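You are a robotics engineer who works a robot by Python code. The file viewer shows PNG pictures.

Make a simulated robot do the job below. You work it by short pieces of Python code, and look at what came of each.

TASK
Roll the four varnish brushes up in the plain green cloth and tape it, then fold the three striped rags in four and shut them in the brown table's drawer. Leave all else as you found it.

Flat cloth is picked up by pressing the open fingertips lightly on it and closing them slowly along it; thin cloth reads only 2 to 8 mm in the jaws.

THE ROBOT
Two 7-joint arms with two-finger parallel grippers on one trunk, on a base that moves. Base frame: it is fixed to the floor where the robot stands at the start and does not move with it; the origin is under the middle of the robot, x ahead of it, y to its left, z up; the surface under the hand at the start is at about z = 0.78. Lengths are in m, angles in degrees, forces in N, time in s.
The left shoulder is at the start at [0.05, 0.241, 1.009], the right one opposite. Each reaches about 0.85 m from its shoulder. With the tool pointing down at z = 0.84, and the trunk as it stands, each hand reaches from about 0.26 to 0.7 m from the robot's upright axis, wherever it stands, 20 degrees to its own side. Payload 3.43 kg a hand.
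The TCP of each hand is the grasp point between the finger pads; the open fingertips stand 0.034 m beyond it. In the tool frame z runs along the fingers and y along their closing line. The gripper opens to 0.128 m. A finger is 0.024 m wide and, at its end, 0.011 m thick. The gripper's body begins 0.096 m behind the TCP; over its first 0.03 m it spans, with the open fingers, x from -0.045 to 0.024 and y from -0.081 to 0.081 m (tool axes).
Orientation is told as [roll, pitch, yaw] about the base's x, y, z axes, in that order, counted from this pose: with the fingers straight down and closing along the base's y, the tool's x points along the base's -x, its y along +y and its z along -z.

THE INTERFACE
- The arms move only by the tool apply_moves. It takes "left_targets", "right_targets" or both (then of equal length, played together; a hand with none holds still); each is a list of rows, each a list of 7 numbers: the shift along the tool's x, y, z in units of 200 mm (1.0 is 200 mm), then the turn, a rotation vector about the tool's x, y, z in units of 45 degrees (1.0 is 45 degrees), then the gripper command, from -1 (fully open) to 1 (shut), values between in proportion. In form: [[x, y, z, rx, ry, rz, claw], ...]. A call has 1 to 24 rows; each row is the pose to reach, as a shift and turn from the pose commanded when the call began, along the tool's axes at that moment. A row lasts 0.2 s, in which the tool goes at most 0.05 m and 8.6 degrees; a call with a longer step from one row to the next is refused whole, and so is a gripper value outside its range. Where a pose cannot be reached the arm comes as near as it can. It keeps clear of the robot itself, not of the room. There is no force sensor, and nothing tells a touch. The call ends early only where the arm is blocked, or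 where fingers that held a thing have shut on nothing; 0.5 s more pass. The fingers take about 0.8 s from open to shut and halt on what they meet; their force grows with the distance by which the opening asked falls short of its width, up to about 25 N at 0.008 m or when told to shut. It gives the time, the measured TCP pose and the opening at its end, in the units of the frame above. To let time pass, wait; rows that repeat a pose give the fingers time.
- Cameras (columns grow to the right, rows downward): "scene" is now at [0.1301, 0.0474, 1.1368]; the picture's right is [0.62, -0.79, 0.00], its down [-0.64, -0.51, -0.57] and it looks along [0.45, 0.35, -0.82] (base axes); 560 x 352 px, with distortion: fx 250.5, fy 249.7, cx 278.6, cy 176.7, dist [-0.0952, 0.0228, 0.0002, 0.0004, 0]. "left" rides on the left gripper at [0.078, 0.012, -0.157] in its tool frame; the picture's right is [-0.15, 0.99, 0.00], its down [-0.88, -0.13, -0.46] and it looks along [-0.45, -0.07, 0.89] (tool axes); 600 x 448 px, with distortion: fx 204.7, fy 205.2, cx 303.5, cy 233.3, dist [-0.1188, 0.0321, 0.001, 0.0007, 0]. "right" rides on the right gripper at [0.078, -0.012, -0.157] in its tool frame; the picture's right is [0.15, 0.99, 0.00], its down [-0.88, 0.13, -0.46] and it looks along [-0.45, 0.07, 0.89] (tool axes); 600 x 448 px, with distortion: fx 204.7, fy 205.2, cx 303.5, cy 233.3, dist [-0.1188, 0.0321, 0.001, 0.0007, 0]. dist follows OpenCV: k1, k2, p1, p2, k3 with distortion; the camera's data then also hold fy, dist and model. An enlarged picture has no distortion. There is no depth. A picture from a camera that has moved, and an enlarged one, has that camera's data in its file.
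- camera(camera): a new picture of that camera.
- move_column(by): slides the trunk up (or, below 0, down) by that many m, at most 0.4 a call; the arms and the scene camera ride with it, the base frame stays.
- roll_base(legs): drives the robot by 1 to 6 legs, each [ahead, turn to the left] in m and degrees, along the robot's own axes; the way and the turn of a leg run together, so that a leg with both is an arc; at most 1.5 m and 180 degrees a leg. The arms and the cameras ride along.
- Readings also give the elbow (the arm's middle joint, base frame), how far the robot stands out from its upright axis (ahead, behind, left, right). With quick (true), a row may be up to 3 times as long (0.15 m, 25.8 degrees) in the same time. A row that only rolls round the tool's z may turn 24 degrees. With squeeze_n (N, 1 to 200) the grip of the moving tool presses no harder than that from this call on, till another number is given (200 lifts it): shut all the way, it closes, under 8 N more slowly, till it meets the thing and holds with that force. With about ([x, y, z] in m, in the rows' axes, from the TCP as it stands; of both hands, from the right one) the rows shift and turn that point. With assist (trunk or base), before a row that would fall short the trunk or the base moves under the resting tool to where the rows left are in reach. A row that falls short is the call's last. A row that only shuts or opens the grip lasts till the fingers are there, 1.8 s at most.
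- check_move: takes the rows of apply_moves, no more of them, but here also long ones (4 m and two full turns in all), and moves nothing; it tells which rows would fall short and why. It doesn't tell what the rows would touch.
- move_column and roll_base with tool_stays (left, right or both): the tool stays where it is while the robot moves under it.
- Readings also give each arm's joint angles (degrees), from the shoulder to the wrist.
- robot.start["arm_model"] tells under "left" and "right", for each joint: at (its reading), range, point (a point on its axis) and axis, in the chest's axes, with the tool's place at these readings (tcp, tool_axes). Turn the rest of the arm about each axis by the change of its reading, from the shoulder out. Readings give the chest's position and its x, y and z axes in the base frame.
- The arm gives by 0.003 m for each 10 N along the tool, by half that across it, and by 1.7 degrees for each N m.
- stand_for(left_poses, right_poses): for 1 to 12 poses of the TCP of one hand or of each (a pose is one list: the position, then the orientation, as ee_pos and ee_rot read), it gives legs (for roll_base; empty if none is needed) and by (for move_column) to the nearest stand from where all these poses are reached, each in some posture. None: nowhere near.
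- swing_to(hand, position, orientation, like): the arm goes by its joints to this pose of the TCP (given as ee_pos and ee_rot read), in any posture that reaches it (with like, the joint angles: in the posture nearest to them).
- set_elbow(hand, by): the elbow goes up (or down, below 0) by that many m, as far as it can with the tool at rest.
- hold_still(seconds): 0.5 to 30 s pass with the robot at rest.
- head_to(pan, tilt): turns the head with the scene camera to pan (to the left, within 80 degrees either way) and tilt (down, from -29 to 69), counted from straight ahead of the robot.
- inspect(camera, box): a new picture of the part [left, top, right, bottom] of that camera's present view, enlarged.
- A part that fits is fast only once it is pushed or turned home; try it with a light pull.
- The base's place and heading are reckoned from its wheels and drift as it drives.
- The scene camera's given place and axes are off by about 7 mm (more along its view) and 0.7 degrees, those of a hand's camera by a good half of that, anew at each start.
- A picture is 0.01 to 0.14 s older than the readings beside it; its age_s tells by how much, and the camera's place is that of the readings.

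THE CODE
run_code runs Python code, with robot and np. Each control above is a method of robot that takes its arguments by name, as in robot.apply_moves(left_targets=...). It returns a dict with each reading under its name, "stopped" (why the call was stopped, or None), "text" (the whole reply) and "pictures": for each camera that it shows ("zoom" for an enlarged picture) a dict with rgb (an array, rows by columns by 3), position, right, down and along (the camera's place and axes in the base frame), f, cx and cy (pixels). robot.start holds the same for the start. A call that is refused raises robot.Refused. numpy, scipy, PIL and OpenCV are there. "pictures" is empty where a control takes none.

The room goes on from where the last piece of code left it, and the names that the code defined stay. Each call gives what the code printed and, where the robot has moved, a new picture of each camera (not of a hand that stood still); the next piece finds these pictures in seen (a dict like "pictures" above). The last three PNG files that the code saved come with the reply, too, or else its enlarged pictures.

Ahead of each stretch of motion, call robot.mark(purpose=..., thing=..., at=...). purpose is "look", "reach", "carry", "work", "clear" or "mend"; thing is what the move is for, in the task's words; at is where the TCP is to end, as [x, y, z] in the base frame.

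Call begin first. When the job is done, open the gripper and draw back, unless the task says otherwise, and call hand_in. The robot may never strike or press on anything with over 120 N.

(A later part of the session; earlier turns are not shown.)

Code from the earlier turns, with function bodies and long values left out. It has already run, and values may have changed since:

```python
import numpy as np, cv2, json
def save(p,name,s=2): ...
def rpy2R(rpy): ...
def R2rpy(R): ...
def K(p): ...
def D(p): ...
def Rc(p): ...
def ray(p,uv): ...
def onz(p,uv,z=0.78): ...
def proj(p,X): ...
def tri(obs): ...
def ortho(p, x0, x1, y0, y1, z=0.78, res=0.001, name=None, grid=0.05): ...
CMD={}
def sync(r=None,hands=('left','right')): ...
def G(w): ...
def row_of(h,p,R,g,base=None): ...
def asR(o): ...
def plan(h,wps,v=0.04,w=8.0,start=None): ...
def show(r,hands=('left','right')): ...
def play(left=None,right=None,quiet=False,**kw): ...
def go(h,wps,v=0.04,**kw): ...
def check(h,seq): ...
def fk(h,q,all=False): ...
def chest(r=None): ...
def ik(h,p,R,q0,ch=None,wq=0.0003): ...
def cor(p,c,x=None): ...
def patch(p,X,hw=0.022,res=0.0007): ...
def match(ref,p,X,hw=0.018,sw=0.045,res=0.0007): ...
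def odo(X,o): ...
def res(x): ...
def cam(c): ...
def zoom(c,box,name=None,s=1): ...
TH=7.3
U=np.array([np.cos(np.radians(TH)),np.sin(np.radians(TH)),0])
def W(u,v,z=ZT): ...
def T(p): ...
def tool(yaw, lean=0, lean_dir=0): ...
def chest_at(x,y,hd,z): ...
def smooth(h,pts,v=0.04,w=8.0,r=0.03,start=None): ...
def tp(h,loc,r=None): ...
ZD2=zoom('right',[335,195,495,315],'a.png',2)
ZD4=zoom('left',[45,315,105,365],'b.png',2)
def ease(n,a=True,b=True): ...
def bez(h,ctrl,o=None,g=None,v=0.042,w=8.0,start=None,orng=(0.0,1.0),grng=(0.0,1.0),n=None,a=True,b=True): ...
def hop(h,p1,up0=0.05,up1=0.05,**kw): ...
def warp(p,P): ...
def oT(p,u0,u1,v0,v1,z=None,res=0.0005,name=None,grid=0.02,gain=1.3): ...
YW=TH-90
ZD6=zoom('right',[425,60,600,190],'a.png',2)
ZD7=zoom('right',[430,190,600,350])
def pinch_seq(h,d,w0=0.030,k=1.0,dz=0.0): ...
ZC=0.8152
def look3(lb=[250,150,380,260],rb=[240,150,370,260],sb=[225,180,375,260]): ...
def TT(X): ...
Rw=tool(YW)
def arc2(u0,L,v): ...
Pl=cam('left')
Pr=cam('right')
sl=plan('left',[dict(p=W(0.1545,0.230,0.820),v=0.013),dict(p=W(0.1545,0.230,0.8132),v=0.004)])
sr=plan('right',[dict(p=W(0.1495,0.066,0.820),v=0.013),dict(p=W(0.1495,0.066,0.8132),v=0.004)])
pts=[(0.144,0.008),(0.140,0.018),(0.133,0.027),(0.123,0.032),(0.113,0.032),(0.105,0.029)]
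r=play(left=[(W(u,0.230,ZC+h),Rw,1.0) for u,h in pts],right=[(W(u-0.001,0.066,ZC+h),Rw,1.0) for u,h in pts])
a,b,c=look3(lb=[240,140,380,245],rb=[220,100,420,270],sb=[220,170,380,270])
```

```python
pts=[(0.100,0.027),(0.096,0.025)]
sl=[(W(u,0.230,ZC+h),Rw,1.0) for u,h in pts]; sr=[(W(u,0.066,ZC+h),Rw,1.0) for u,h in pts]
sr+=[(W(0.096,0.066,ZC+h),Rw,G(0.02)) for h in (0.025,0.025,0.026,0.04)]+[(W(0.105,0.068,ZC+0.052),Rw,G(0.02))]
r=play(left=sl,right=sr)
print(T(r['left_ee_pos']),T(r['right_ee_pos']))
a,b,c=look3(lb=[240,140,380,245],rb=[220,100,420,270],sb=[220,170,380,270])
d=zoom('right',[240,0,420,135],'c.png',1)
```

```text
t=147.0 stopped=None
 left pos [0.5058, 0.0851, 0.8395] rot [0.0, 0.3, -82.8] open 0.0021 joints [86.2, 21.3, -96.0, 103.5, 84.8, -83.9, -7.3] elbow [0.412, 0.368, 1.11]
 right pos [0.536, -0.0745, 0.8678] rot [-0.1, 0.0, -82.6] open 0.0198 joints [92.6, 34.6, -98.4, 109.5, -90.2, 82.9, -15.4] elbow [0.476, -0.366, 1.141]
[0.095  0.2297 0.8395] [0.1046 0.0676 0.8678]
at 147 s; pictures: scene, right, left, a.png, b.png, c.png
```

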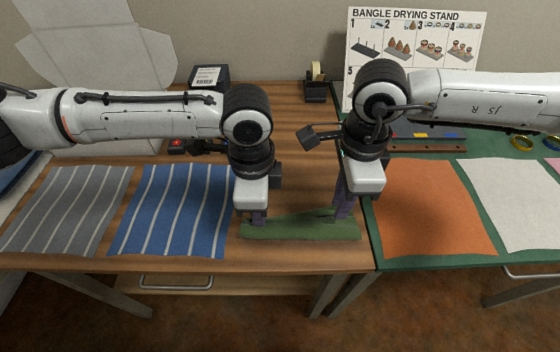

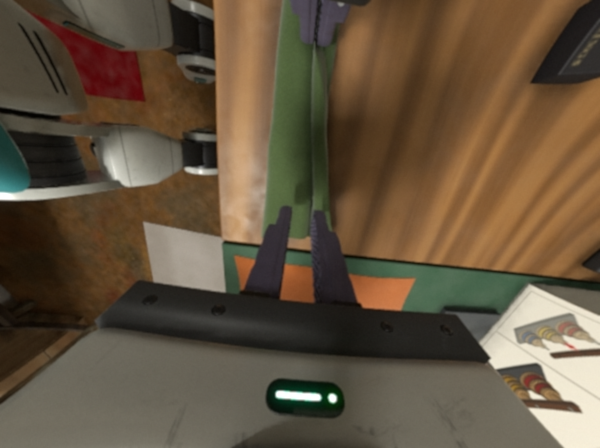

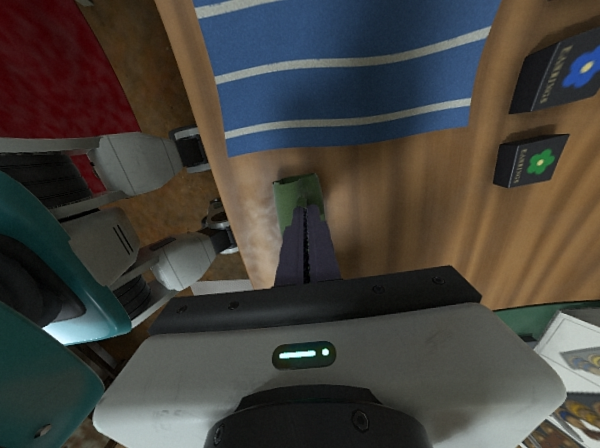

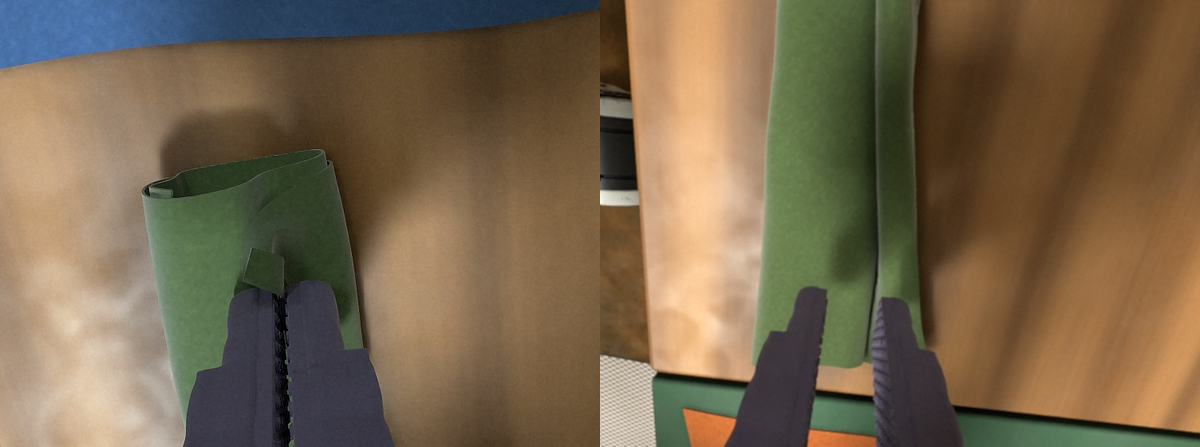

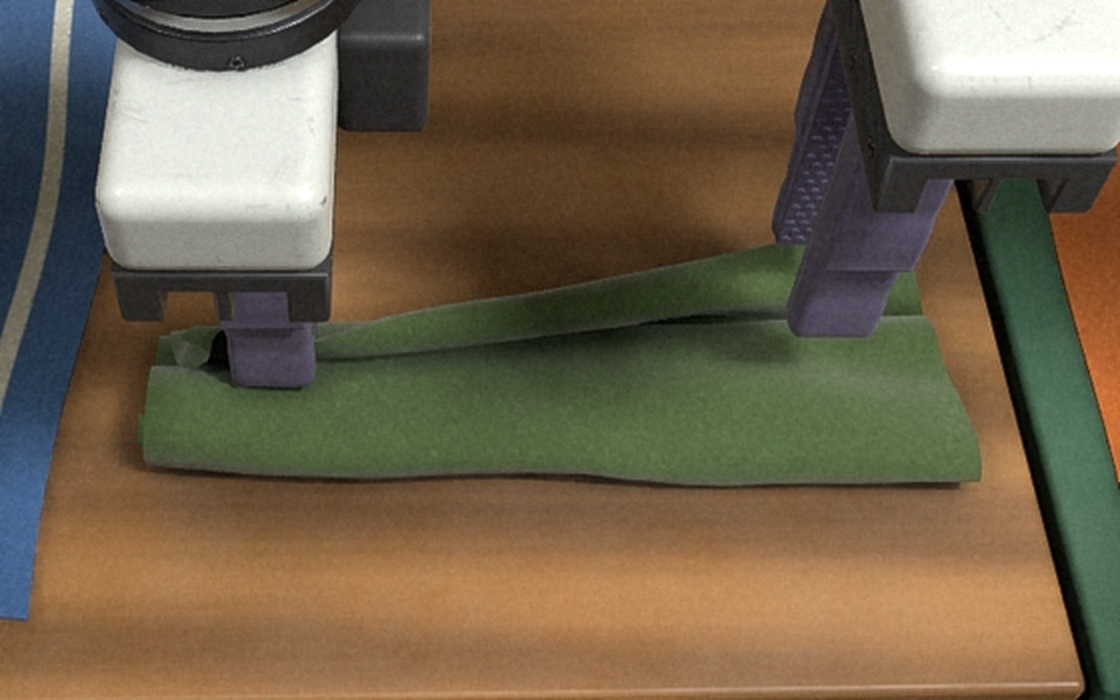

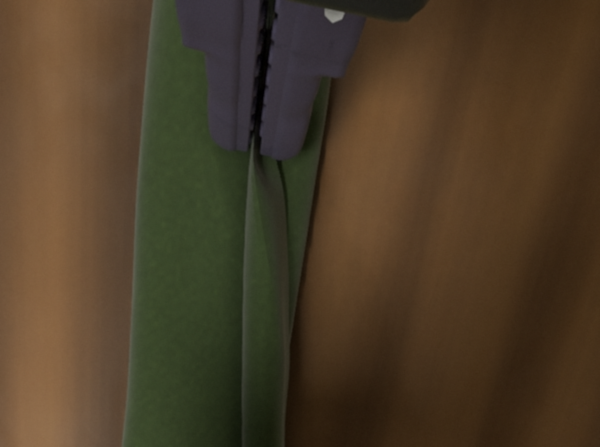

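```python
robot.mark(purpose="work",thing="green cloth's free edge, over the roll",at=list(W(0.088,0.072,ZC+0.022)))
s=bez('right',[W(0.135,0.072,ZC+0.062),W(0.162,0.072,ZC+0.05),W(0.160,0.072,ZC+0.018)],g=1.0,v=0.02)
r=play(right=s)
a,b,c=look3(lb=[240,140,380,245],rb=[200,130,360,280],sb=[280,180,370,250])
d=zoom('right',[230,0,410,135],'c.png',1)
```

```text
t=148.7 stopped=None
 right pos [0.5905, -0.0631, 0.8337] rot [0.0, -0.1, -82.5] open 0.0000 joints [88.5, 29.4, -99.3, 95.1, -92.3, 80.2, -24.3] elbow [0.486, -0.34, 1.122]
at 149 s; pictures: scene, right, a.png, b.png, c.png
```

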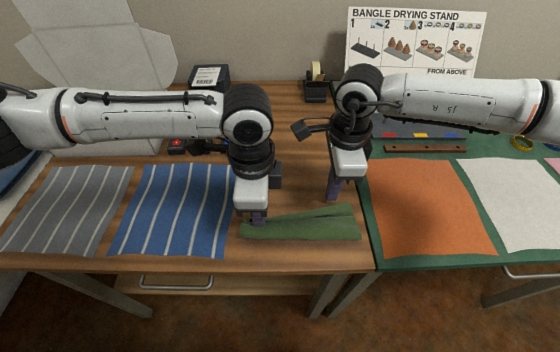

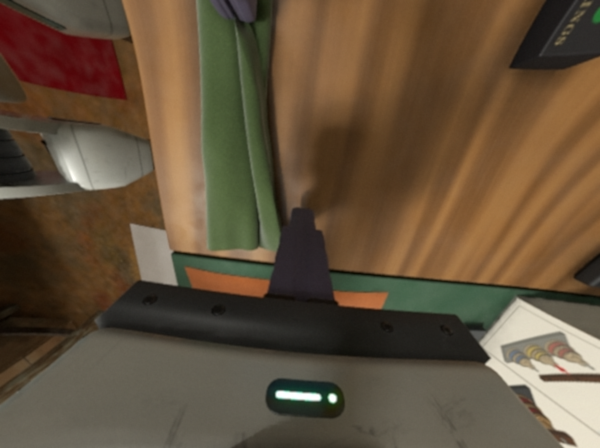

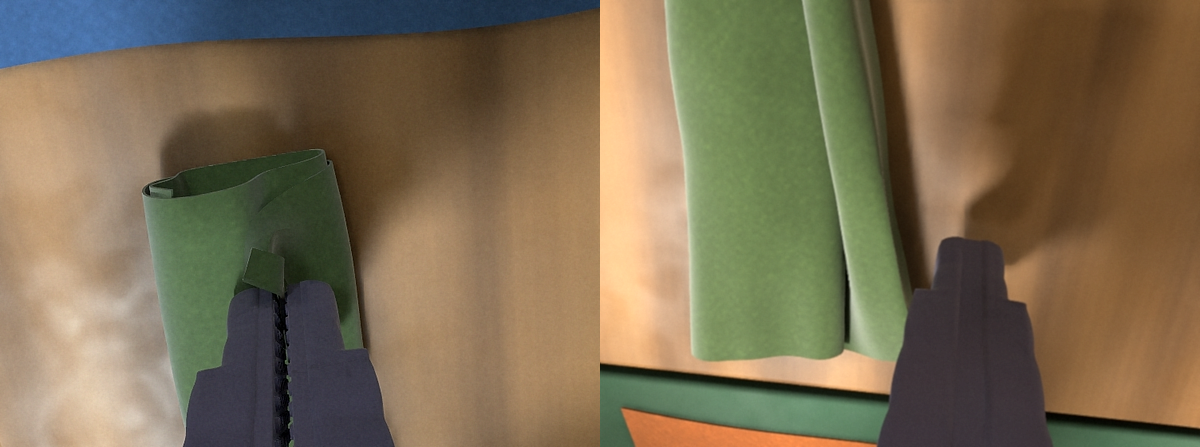

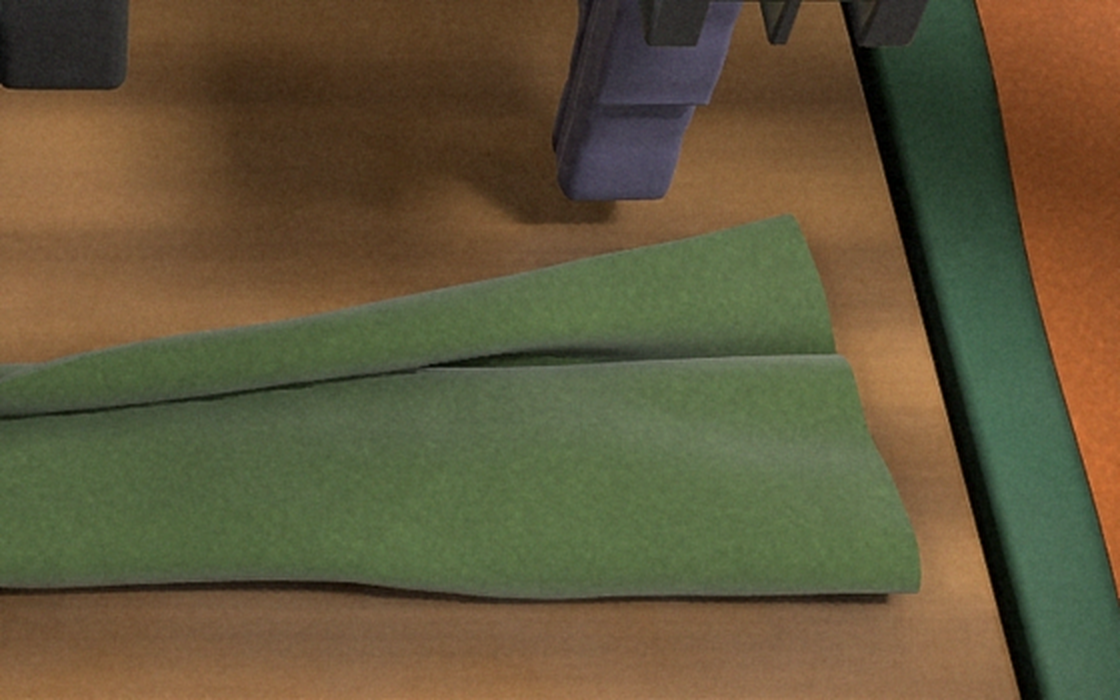

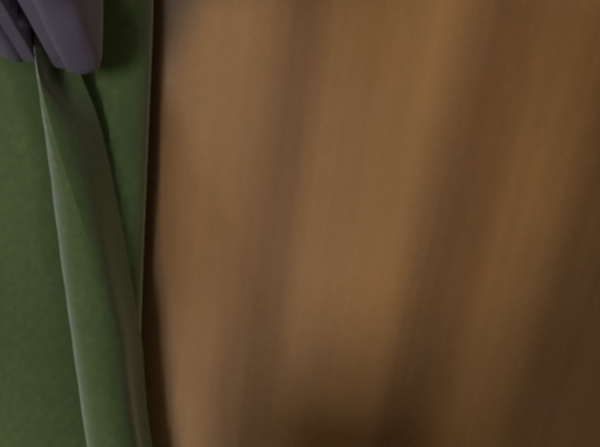

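```python
ZS=0.7812
def tipp(u,v,h,R,w=0.0):
    # TCP so that fingertip centre is over (u,v) and the lowest fingertip corner is h above the cloth level
    R=asR(R); zt=R[:,2]
    low=0.0105*abs(R[2,0])+(w/2+0.0095)*abs(R[2,1])
    return W(u,v,ZS+h+low)-0.034*zt
def RL(a): return tool(YW,a,TH+90)
pts=[(0.158,0.10,0.019,8),(0.153,0.13,0.019,16),(0.146,0.15,0.018,24),(0.136,0.152,0.018,24),(0.126,0.152,0.020,24),(0.116,0.152,0.0215,24),(0.106,0.152,0.022,24),(0.096,0.152,0.022,24)]
s=[(tipp(u,v,h,RL(a)),RL(a),1.0) for u,v,h,a in pts]
check('right',s)
r=play(right=s)
a,b,c=look3(lb=[240,140,380,245],rb=[220,140,400,290],sb=[225,180,375,260])
```

```text
CHECK right every row is in reach
t=150.7 stopped=None
 right pos [0.5183, -0.0058, 0.8384] rot [0.1, 23.9, -82.6] open 0.0000 joints [80.5, 39.6, -93.5, 111.8, -92.6, 61.1, -19.6] elbow [0.46, -0.391, 1.09]
at 151 s; pictures: scene, right, a.png, b.png
```

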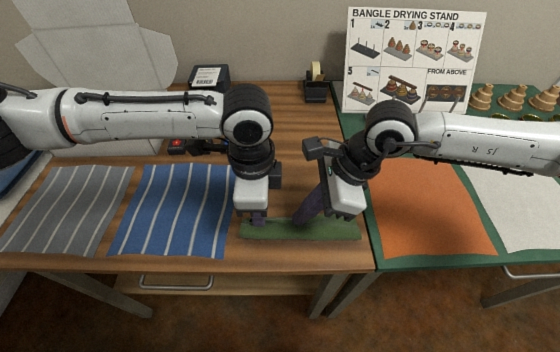

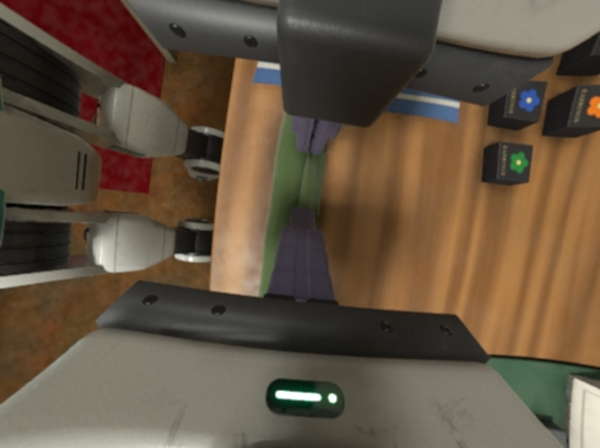

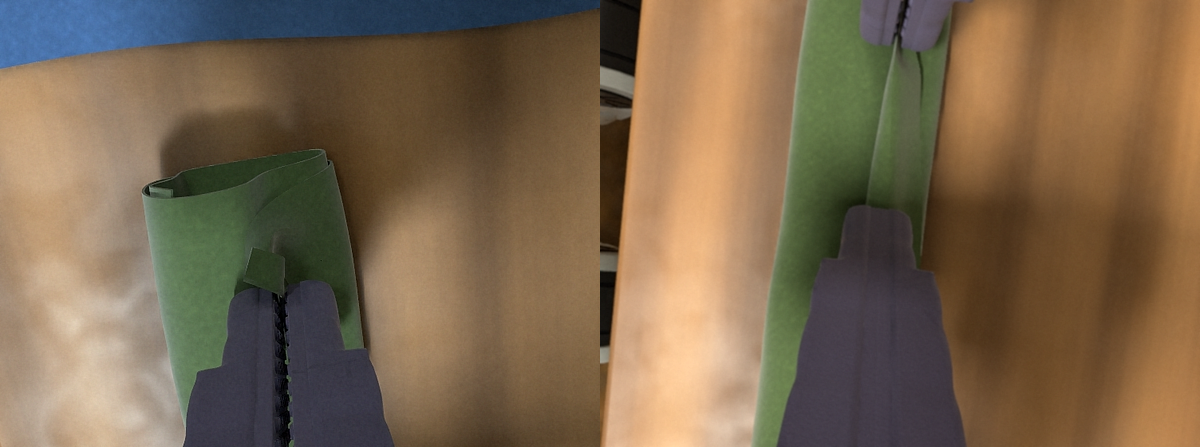

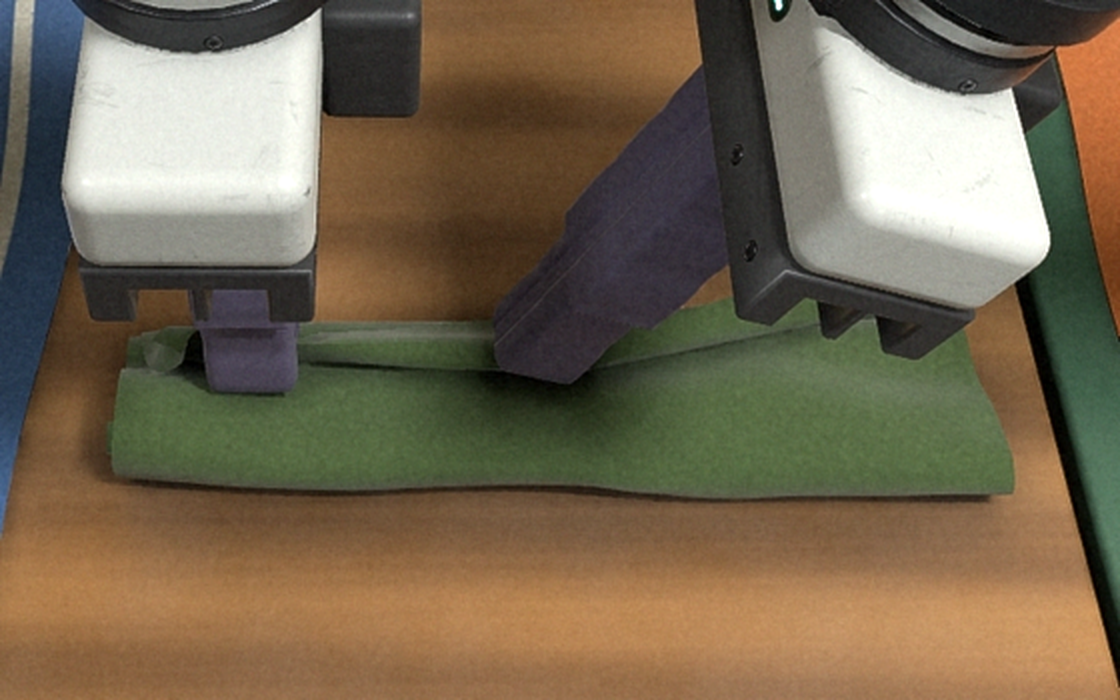

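```python
for h in (0.018,0.015):
    p=tipp(0.098,0.152,h,RL(24)); r=play(right=[(p,RL(24),1.0)],quiet=True); print(h,(np.array(r['right_ee_pos'])-p)*1000)
sl=[(W(0.096,0.230,ZC+h),Rw,G(0.02)) for h in (0.025,0.025,0.026,0.04)]+[(W(0.108,0.230,ZC+0.05),Rw,G(0.02))]
r=play(left=sl)
a,b,c=look3(lb=[240,150,360,240],rb=[230,100,390,240],sb=[225,180,375,260])
```

```text
0.018 [-0.049   0.1967  0.6687]
0.015 [ 0.351  -0.2033  0.6687]
t=153.9 stopped=None
 left pos [0.5178, 0.087, 0.8649] rot [-0.1, 0.3, -82.8] open 0.0200 joints [88.3, 21.1, -93.7, 101.5, 87.6, -86.4, -9.5] elbow [0.413, 0.367, 1.122]
at 154 s; pictures: scene, right, left, a.png, b.png
```

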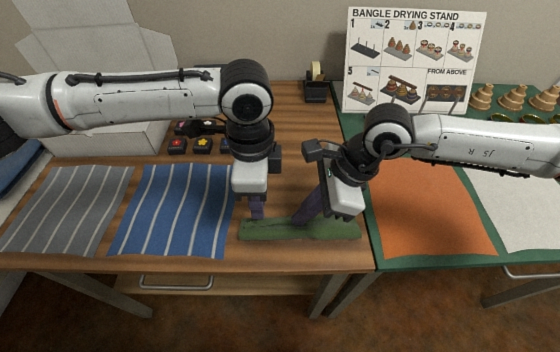

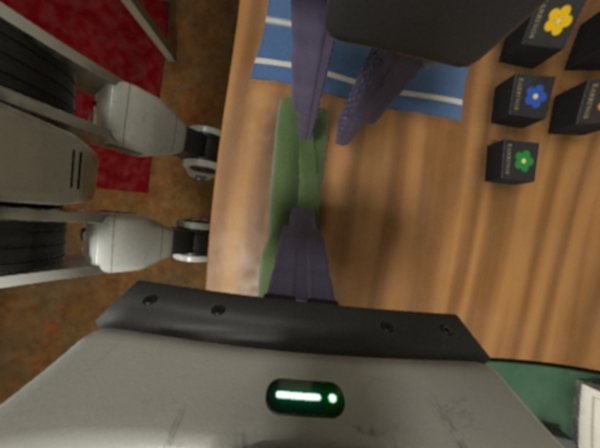

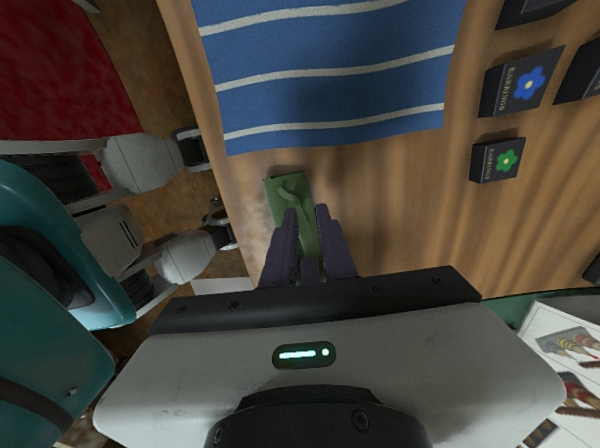

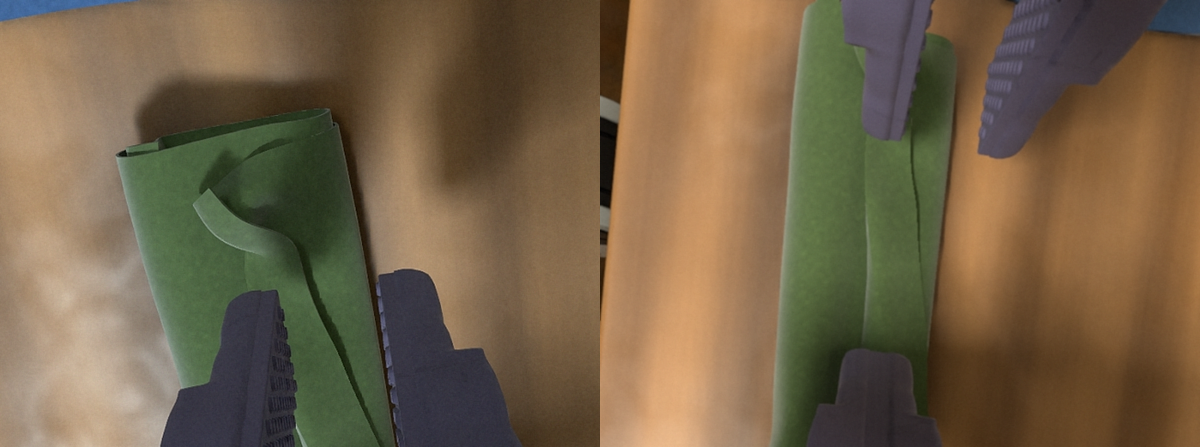

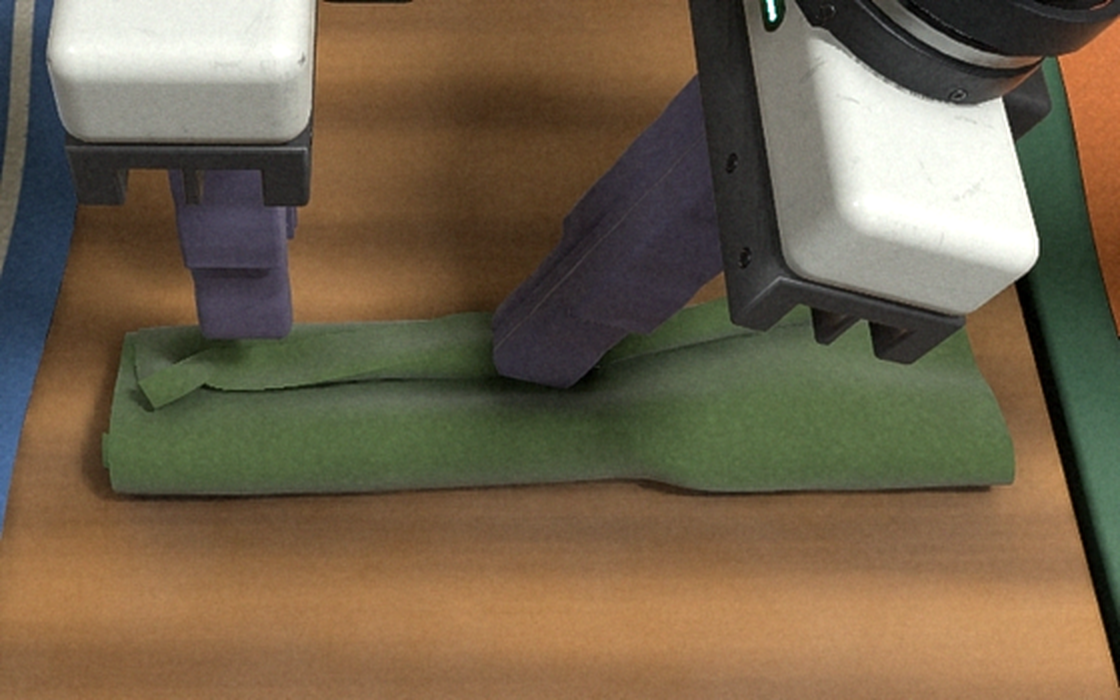

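```python
s=bez('left',[W(0.110,0.225,ZC+0.035),W(0.108,0.222,ZC+0.016)],g=1.0,v=0.015)
r=play(left=s,quiet=True); print('L',(T(r['left_ee_pos'])-T(CMD['left'][0]))*1000)
hL,hR=0.016,0.015; okL=okR=False
for i in range(4):
    if not okL: hL-=0.002
    if not okR: hR-=0.002
    pl=W(0.108,0.222,ZC+hL); pr=tipp(0.099,0.152,hR,RL(24))
    r=play(left=[(pl,Rw,1.0)],right=[(pr,RL(24),1.0)],quiet=True)
    dl=(r['left_ee_pos'][2]-pl[2])*1000; dr=(r['right_ee_pos'][2]-pr[2])*1000; print(hL,dl,hR,dr)
    okL=dl>0.3; okR=dr>1.4
    if okL and okR: break
a,b,c=look3(lb=[240,150,360,240],rb=[230,100,390,240],sb=[225,180,375,260])
```

```text
L [-0.9729  0.4033 -1.3   ]
0.014 -0.40000000000006697 0.013 1.2687196878556906
0.012 0.5999999999999339 0.011 2.7687196878557474
at 156 s; pictures: scene, left, a.png, b.png
```

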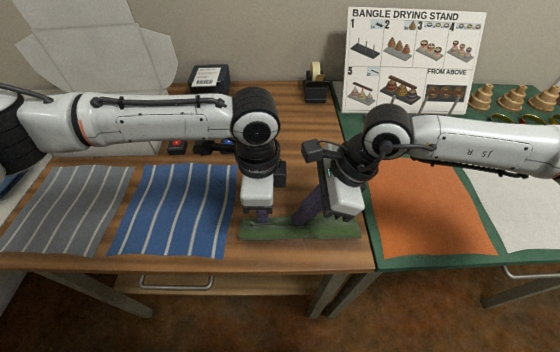

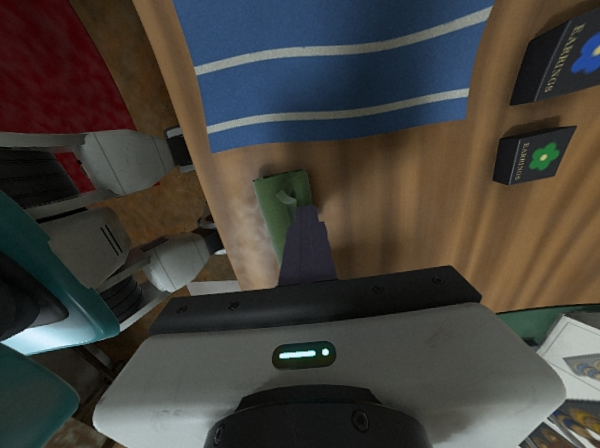

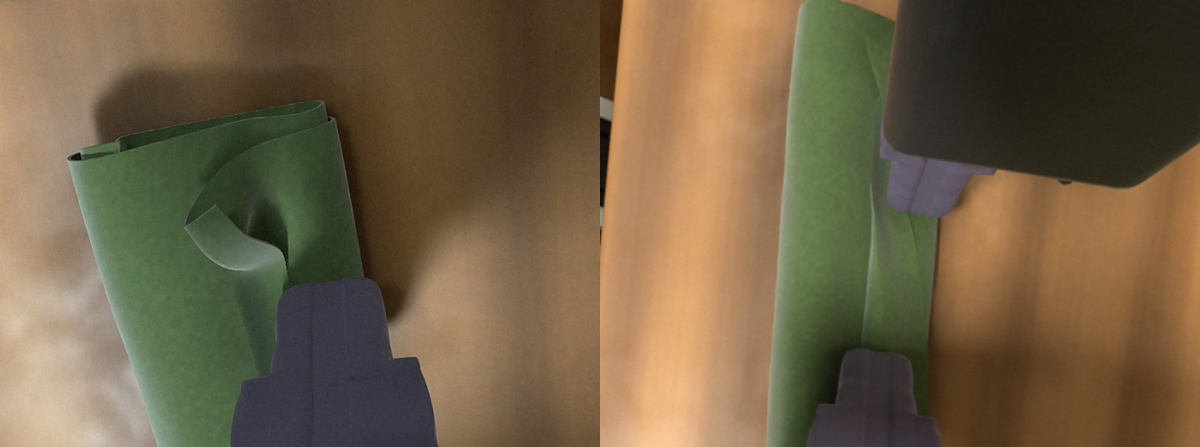

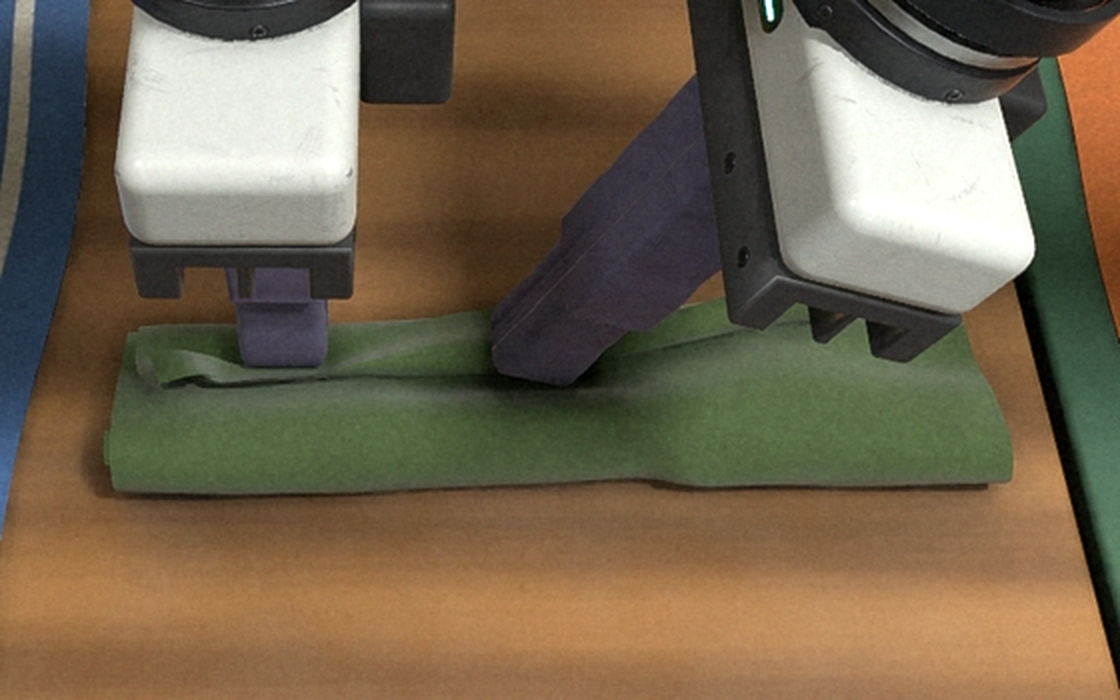

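```python
pts=[(0.004,0.0125),(0.009,0.013),(0.014,0.014),(0.019,0.015)]
r=play(left=[(W(0.108-d,0.222,ZC+h),Rw,1.0) for d,h in pts],right=[(tipp(0.099-d,0.152,h-0.0005,RL(24)),RL(24),1.0) for d,h in pts],quiet=True)
for h in ('left','right'): print(h,(T(r[h+'_ee_pos'])-T(CMD[h][0]))*1000)
a,b,c=look3(lb=[240,150,360,240],rb=[230,100,390,240],sb=[225,180,375,260])
```

```text
left [-1.0247  0.4243 -0.9   ]
right [ 0.003  -0.0167  0.2687]
at 157 s; pictures: scene, right, left, a.png, b.png
```

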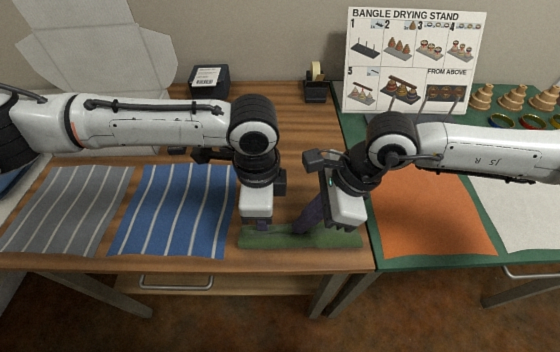

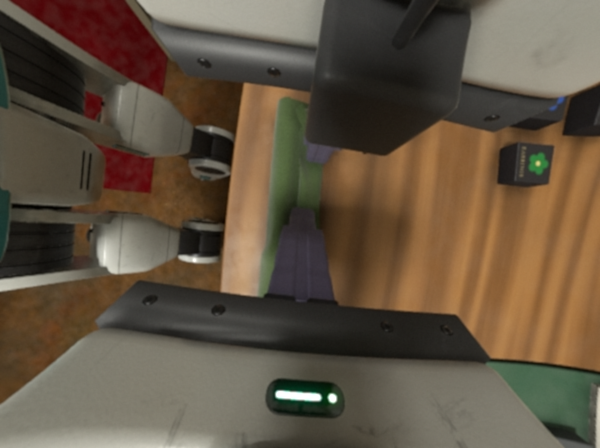

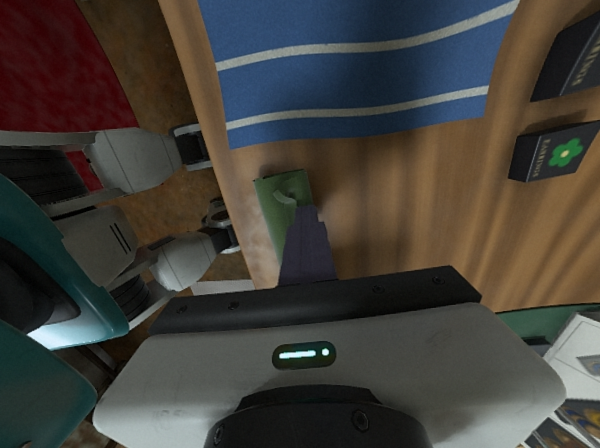

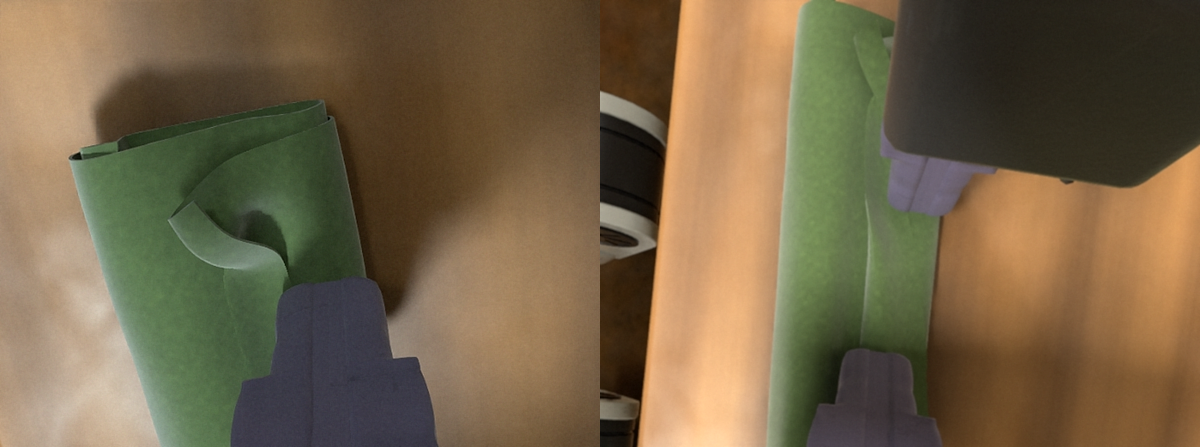

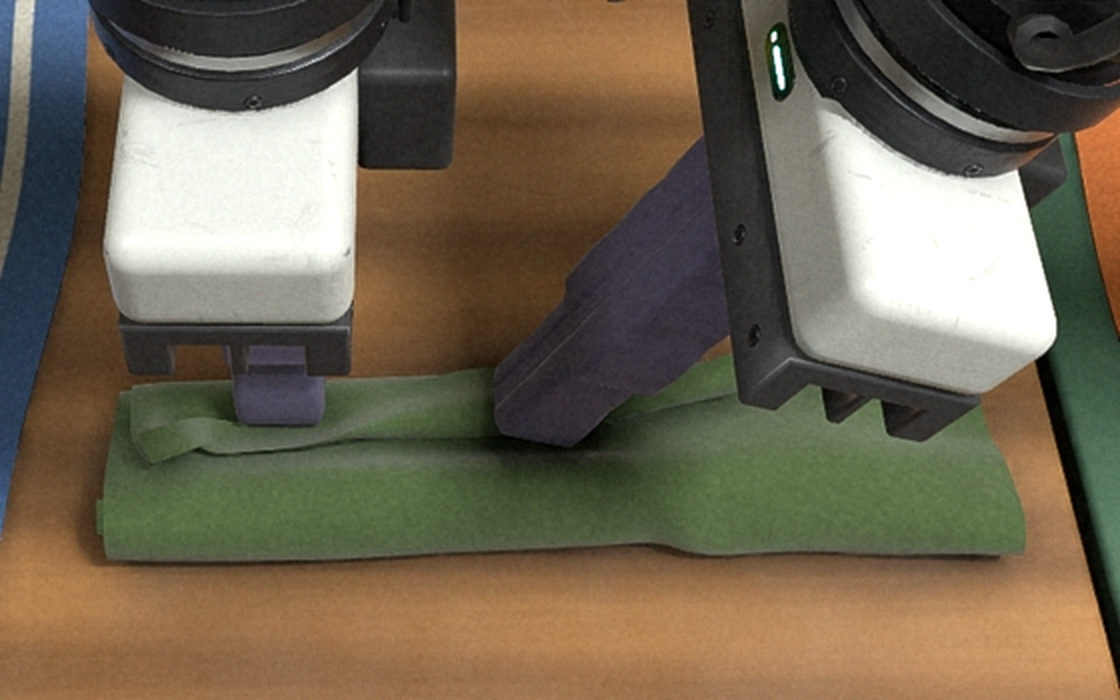

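```python
pr=tipp(0.080,0.152,0.0115,RL(24))
pts=[(0.093,0.0185),(0.097,0.017),(0.095,0.0155),(0.088,0.0158),(0.080,0.0165),(0.072,0.0175),(0.066,0.018)]
r=play(left=[(W(u,0.222,ZC+h),Rw,1.0) for u,h in pts],right=[(pr,RL(24),1.0)],quiet=True)
for h in ('left','right'): print(h,(T(r[h+'_ee_pos'])-T(CMD[h][0]))*1000)
a,b,c=look3(lb=[250,150,370,240],rb=[230,80,390,240],sb=[225,190,375,270])
```

```text
left [-0.5021 -0.3257 -0.5   ]
right [-0.3811  0.1333  2.2687]
at 159 s; pictures: scene, left, a.png, b.png
```

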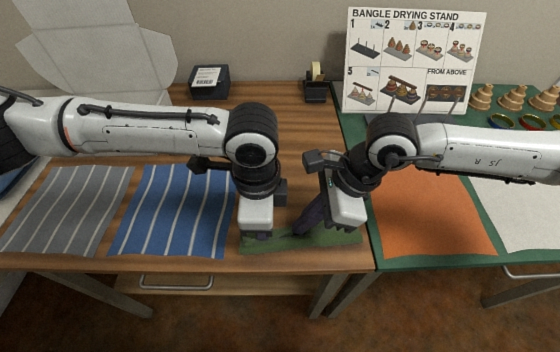

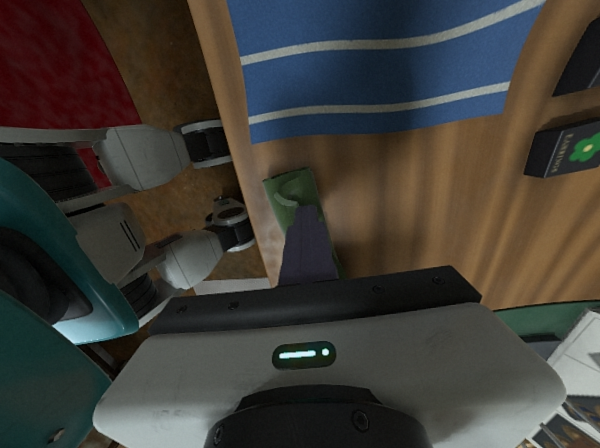

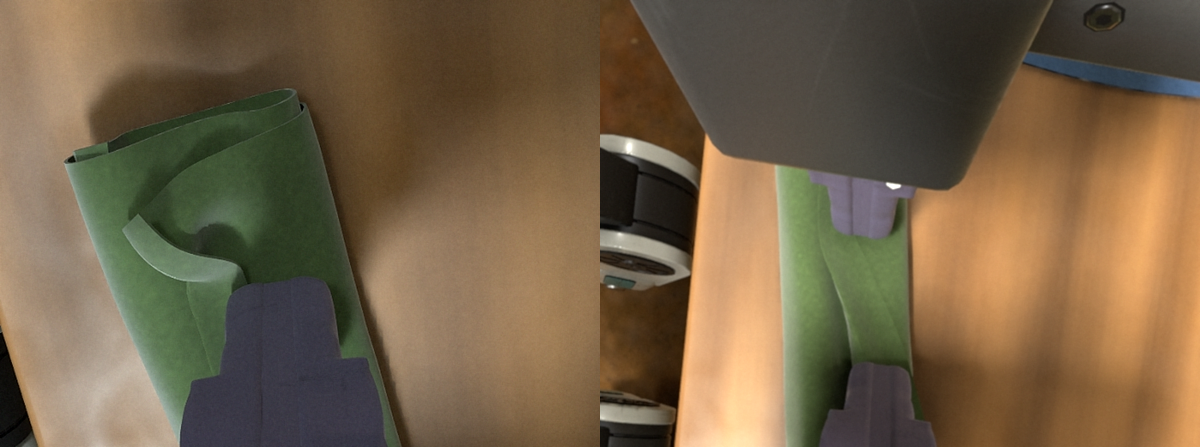

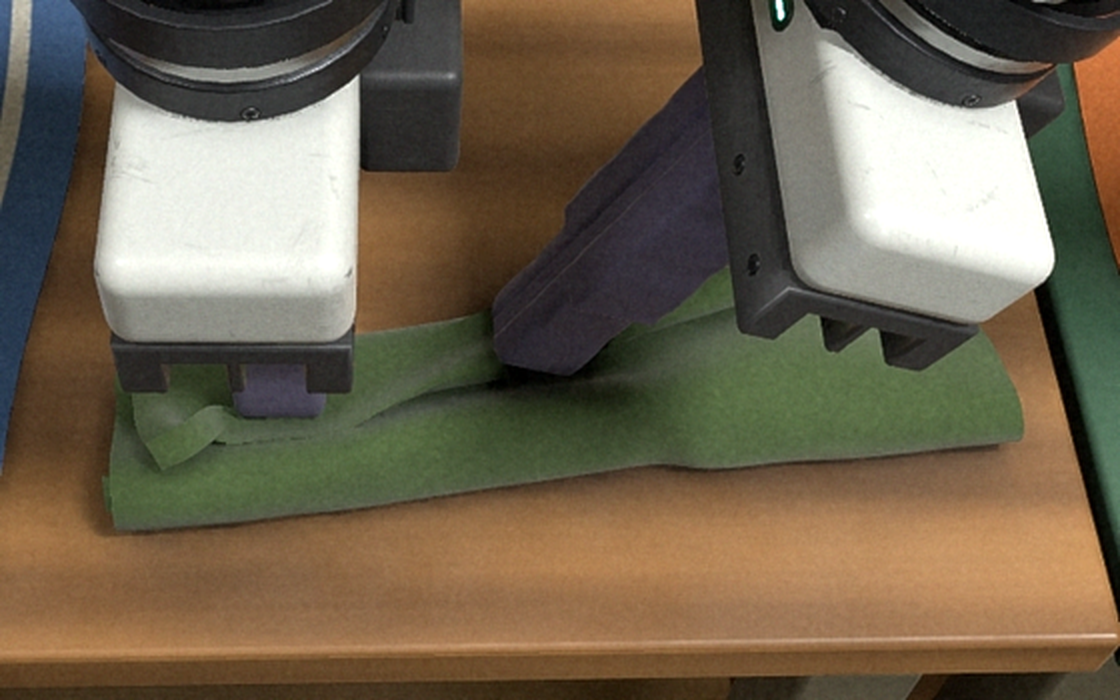

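```python
r=robot.camera(camera='scene'); print(r['text'][:1200])
for h in ('left','right'): print(h,T(CMD[h][0]),R2rpy(CMD[h][1]),CMD[h][2])
a,b,c=look3(lb=[250,150,370,240],rb=[230,80,390,240],sb=[225,190,375,270])
print('tab',tri([(ZD6,(568,346)),(ZD7,(257,367))]))
print('root L',tri([(ZD6,(298,217)),(ZD2,(152,229))]))
print('tip R',tri([(ZD7,(232,425)),(ZD4,(52,263.5))]))
```

```text
taken
left [0.066  0.222  0.8332] [  0.    0.  -82.7] 1.0
right [0.08   0.1382 0.828 ] [  0.   24.  -82.7] 1.0
tab (array([ 0.9411, -0.0183,  0.9045]), [array([ 3.5, -0.1]), array([-0.8, -1.5])])
root L (array([ 0.9859, -0.0154,  0.8457]), [array([ 0.4, -0.1]), array([-0.3, -0.1])])
tip R (array([ 0.9311, -0.0278,  0.9138]), [array([0.2, 1.4]), array([ 2.3, -0.6])])
at 159 s; pictures: a.png, b.png
```

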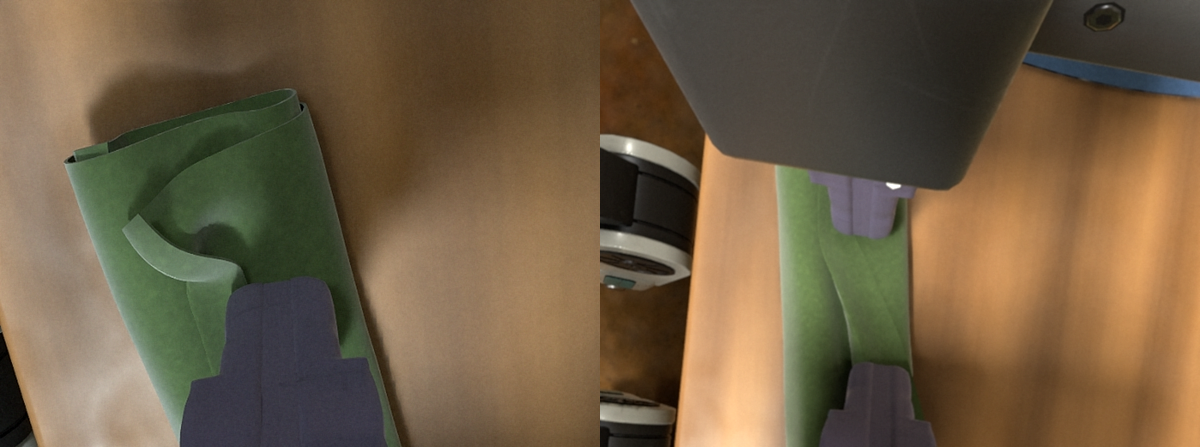

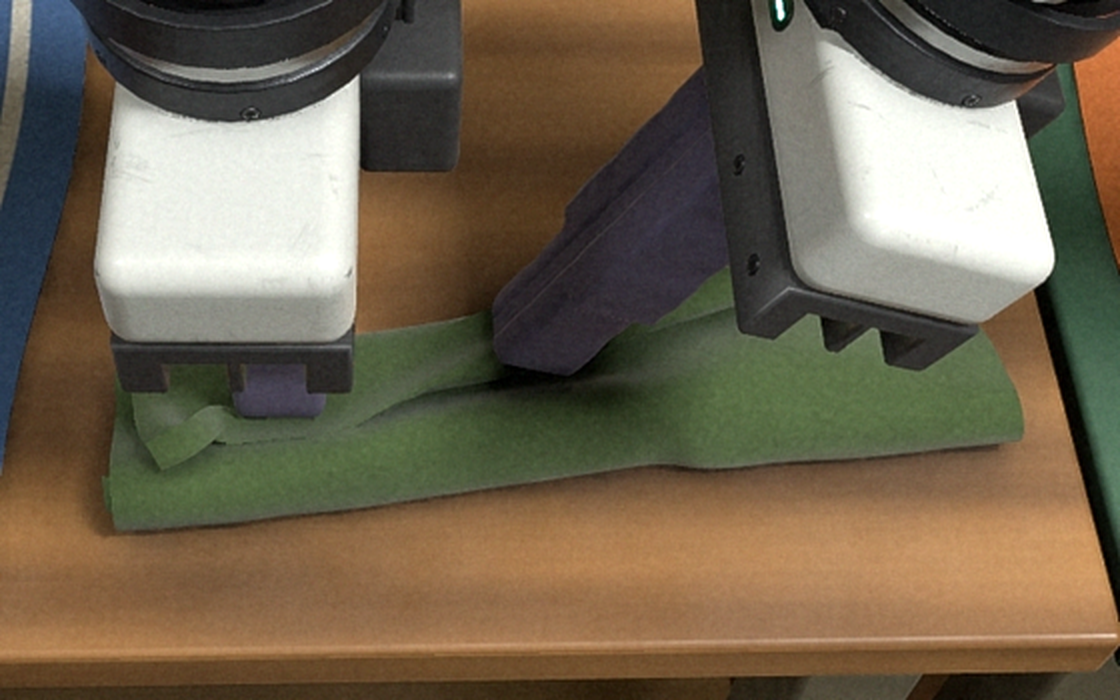

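```python
robot.mark(purpose="work",thing="green cloth's free edge, over the roll",at=list(W(0.062,0.14,ZC+0.016)))
pl=W(0.066,0.222,ZC+0.0125)
pts=[(0.080,0.0125),(0.080,0.0135),(0.076,0.0138),(0.071,0.0142),(0.066,0.0146),(0.061,0.015)]
r=play(left=[(pl,Rw,1.0)],right=[(tipp(u,0.152,h,RL(24)),RL(24),1.0) for u,h in pts],quiet=True)
for h in ('left','right'): print(h,(T(r[h+'_ee_pos'])-T(CMD[h][0]))*1000)
a,b,c=look3(lb=[250,150,370,240],rb=[230,120,390,280],sb=[225,190,375,270])
```

```text
left [-1.8654  0.0506  1.    ]
right [ 0.3963 -0.456   0.0687]
at 160 s; pictures: scene, right, left, a.png, b.png
```

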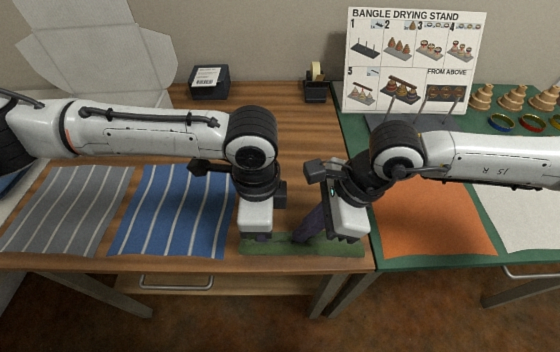

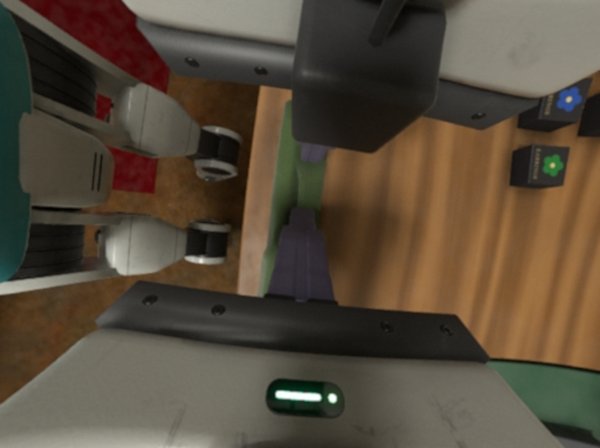

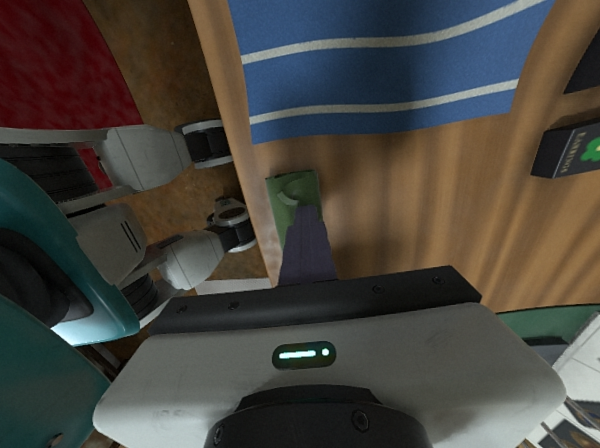

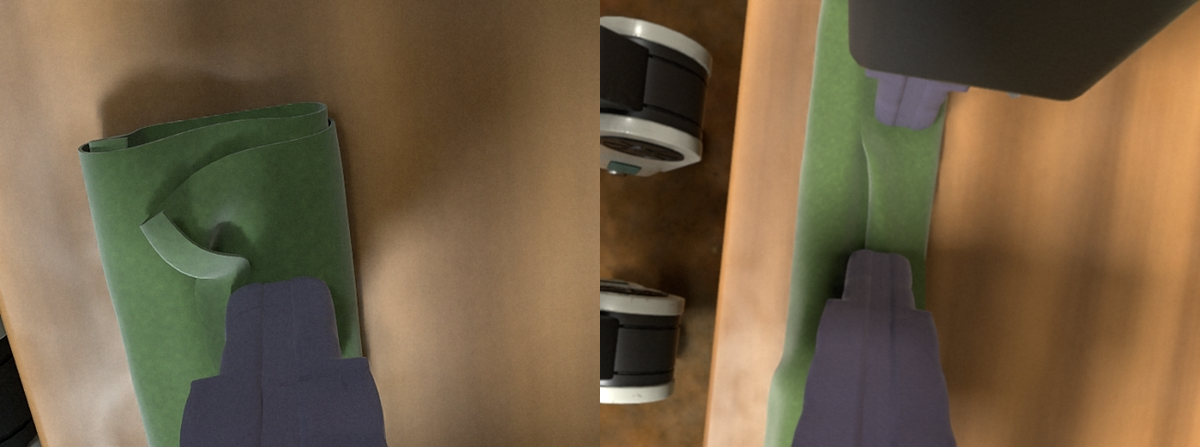

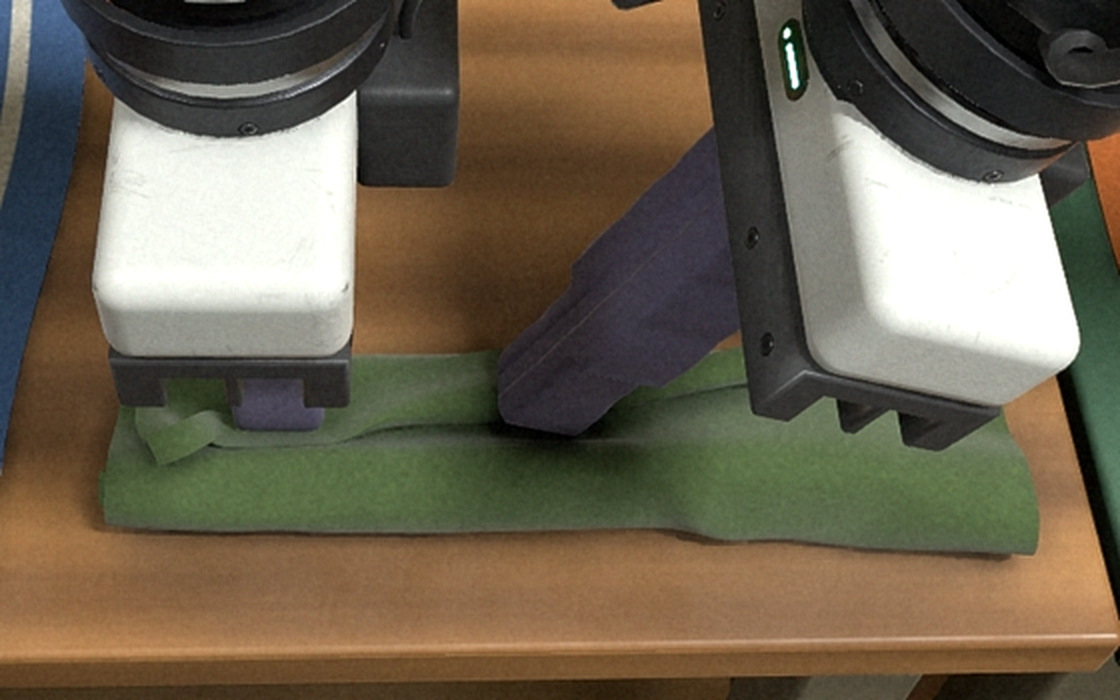

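```python
robot.mark(purpose="carry",thing="roll of brushes",at=list(W(0.225,0.222,ZC+0.0125)))
e=ease(9)
sl=[(W(0.066,0.222,ZC+0.0125),Rw,1.0)]+[(W(0.066+0.16*t,0.222,ZC+0.0125),Rw,1.0) for t in e]
sr=[(tipp(0.061,0.152,0.012,RL(24)),RL(24),1.0)]+[(tipp(0.061+0.162*t,0.152,0.012,RL(24)),RL(24),1.0) for t in e]
r=play(left=sl,right=sr,quiet=True)
for h in ('left','right'): print(h,(T(r[h+'_ee_pos'])-T(CMD[h][0]))*1000)
a,b,c=look3(lb=[250,150,370,240],rb=[230,120,390,280],sb=[230,140,370,215])
```

```text
left [-1.6383 -0.5132 -1.    ]
right [-0.5425 -0.0176  0.7687]
at 163 s; pictures: scene, right, left, a.png, b.png
```

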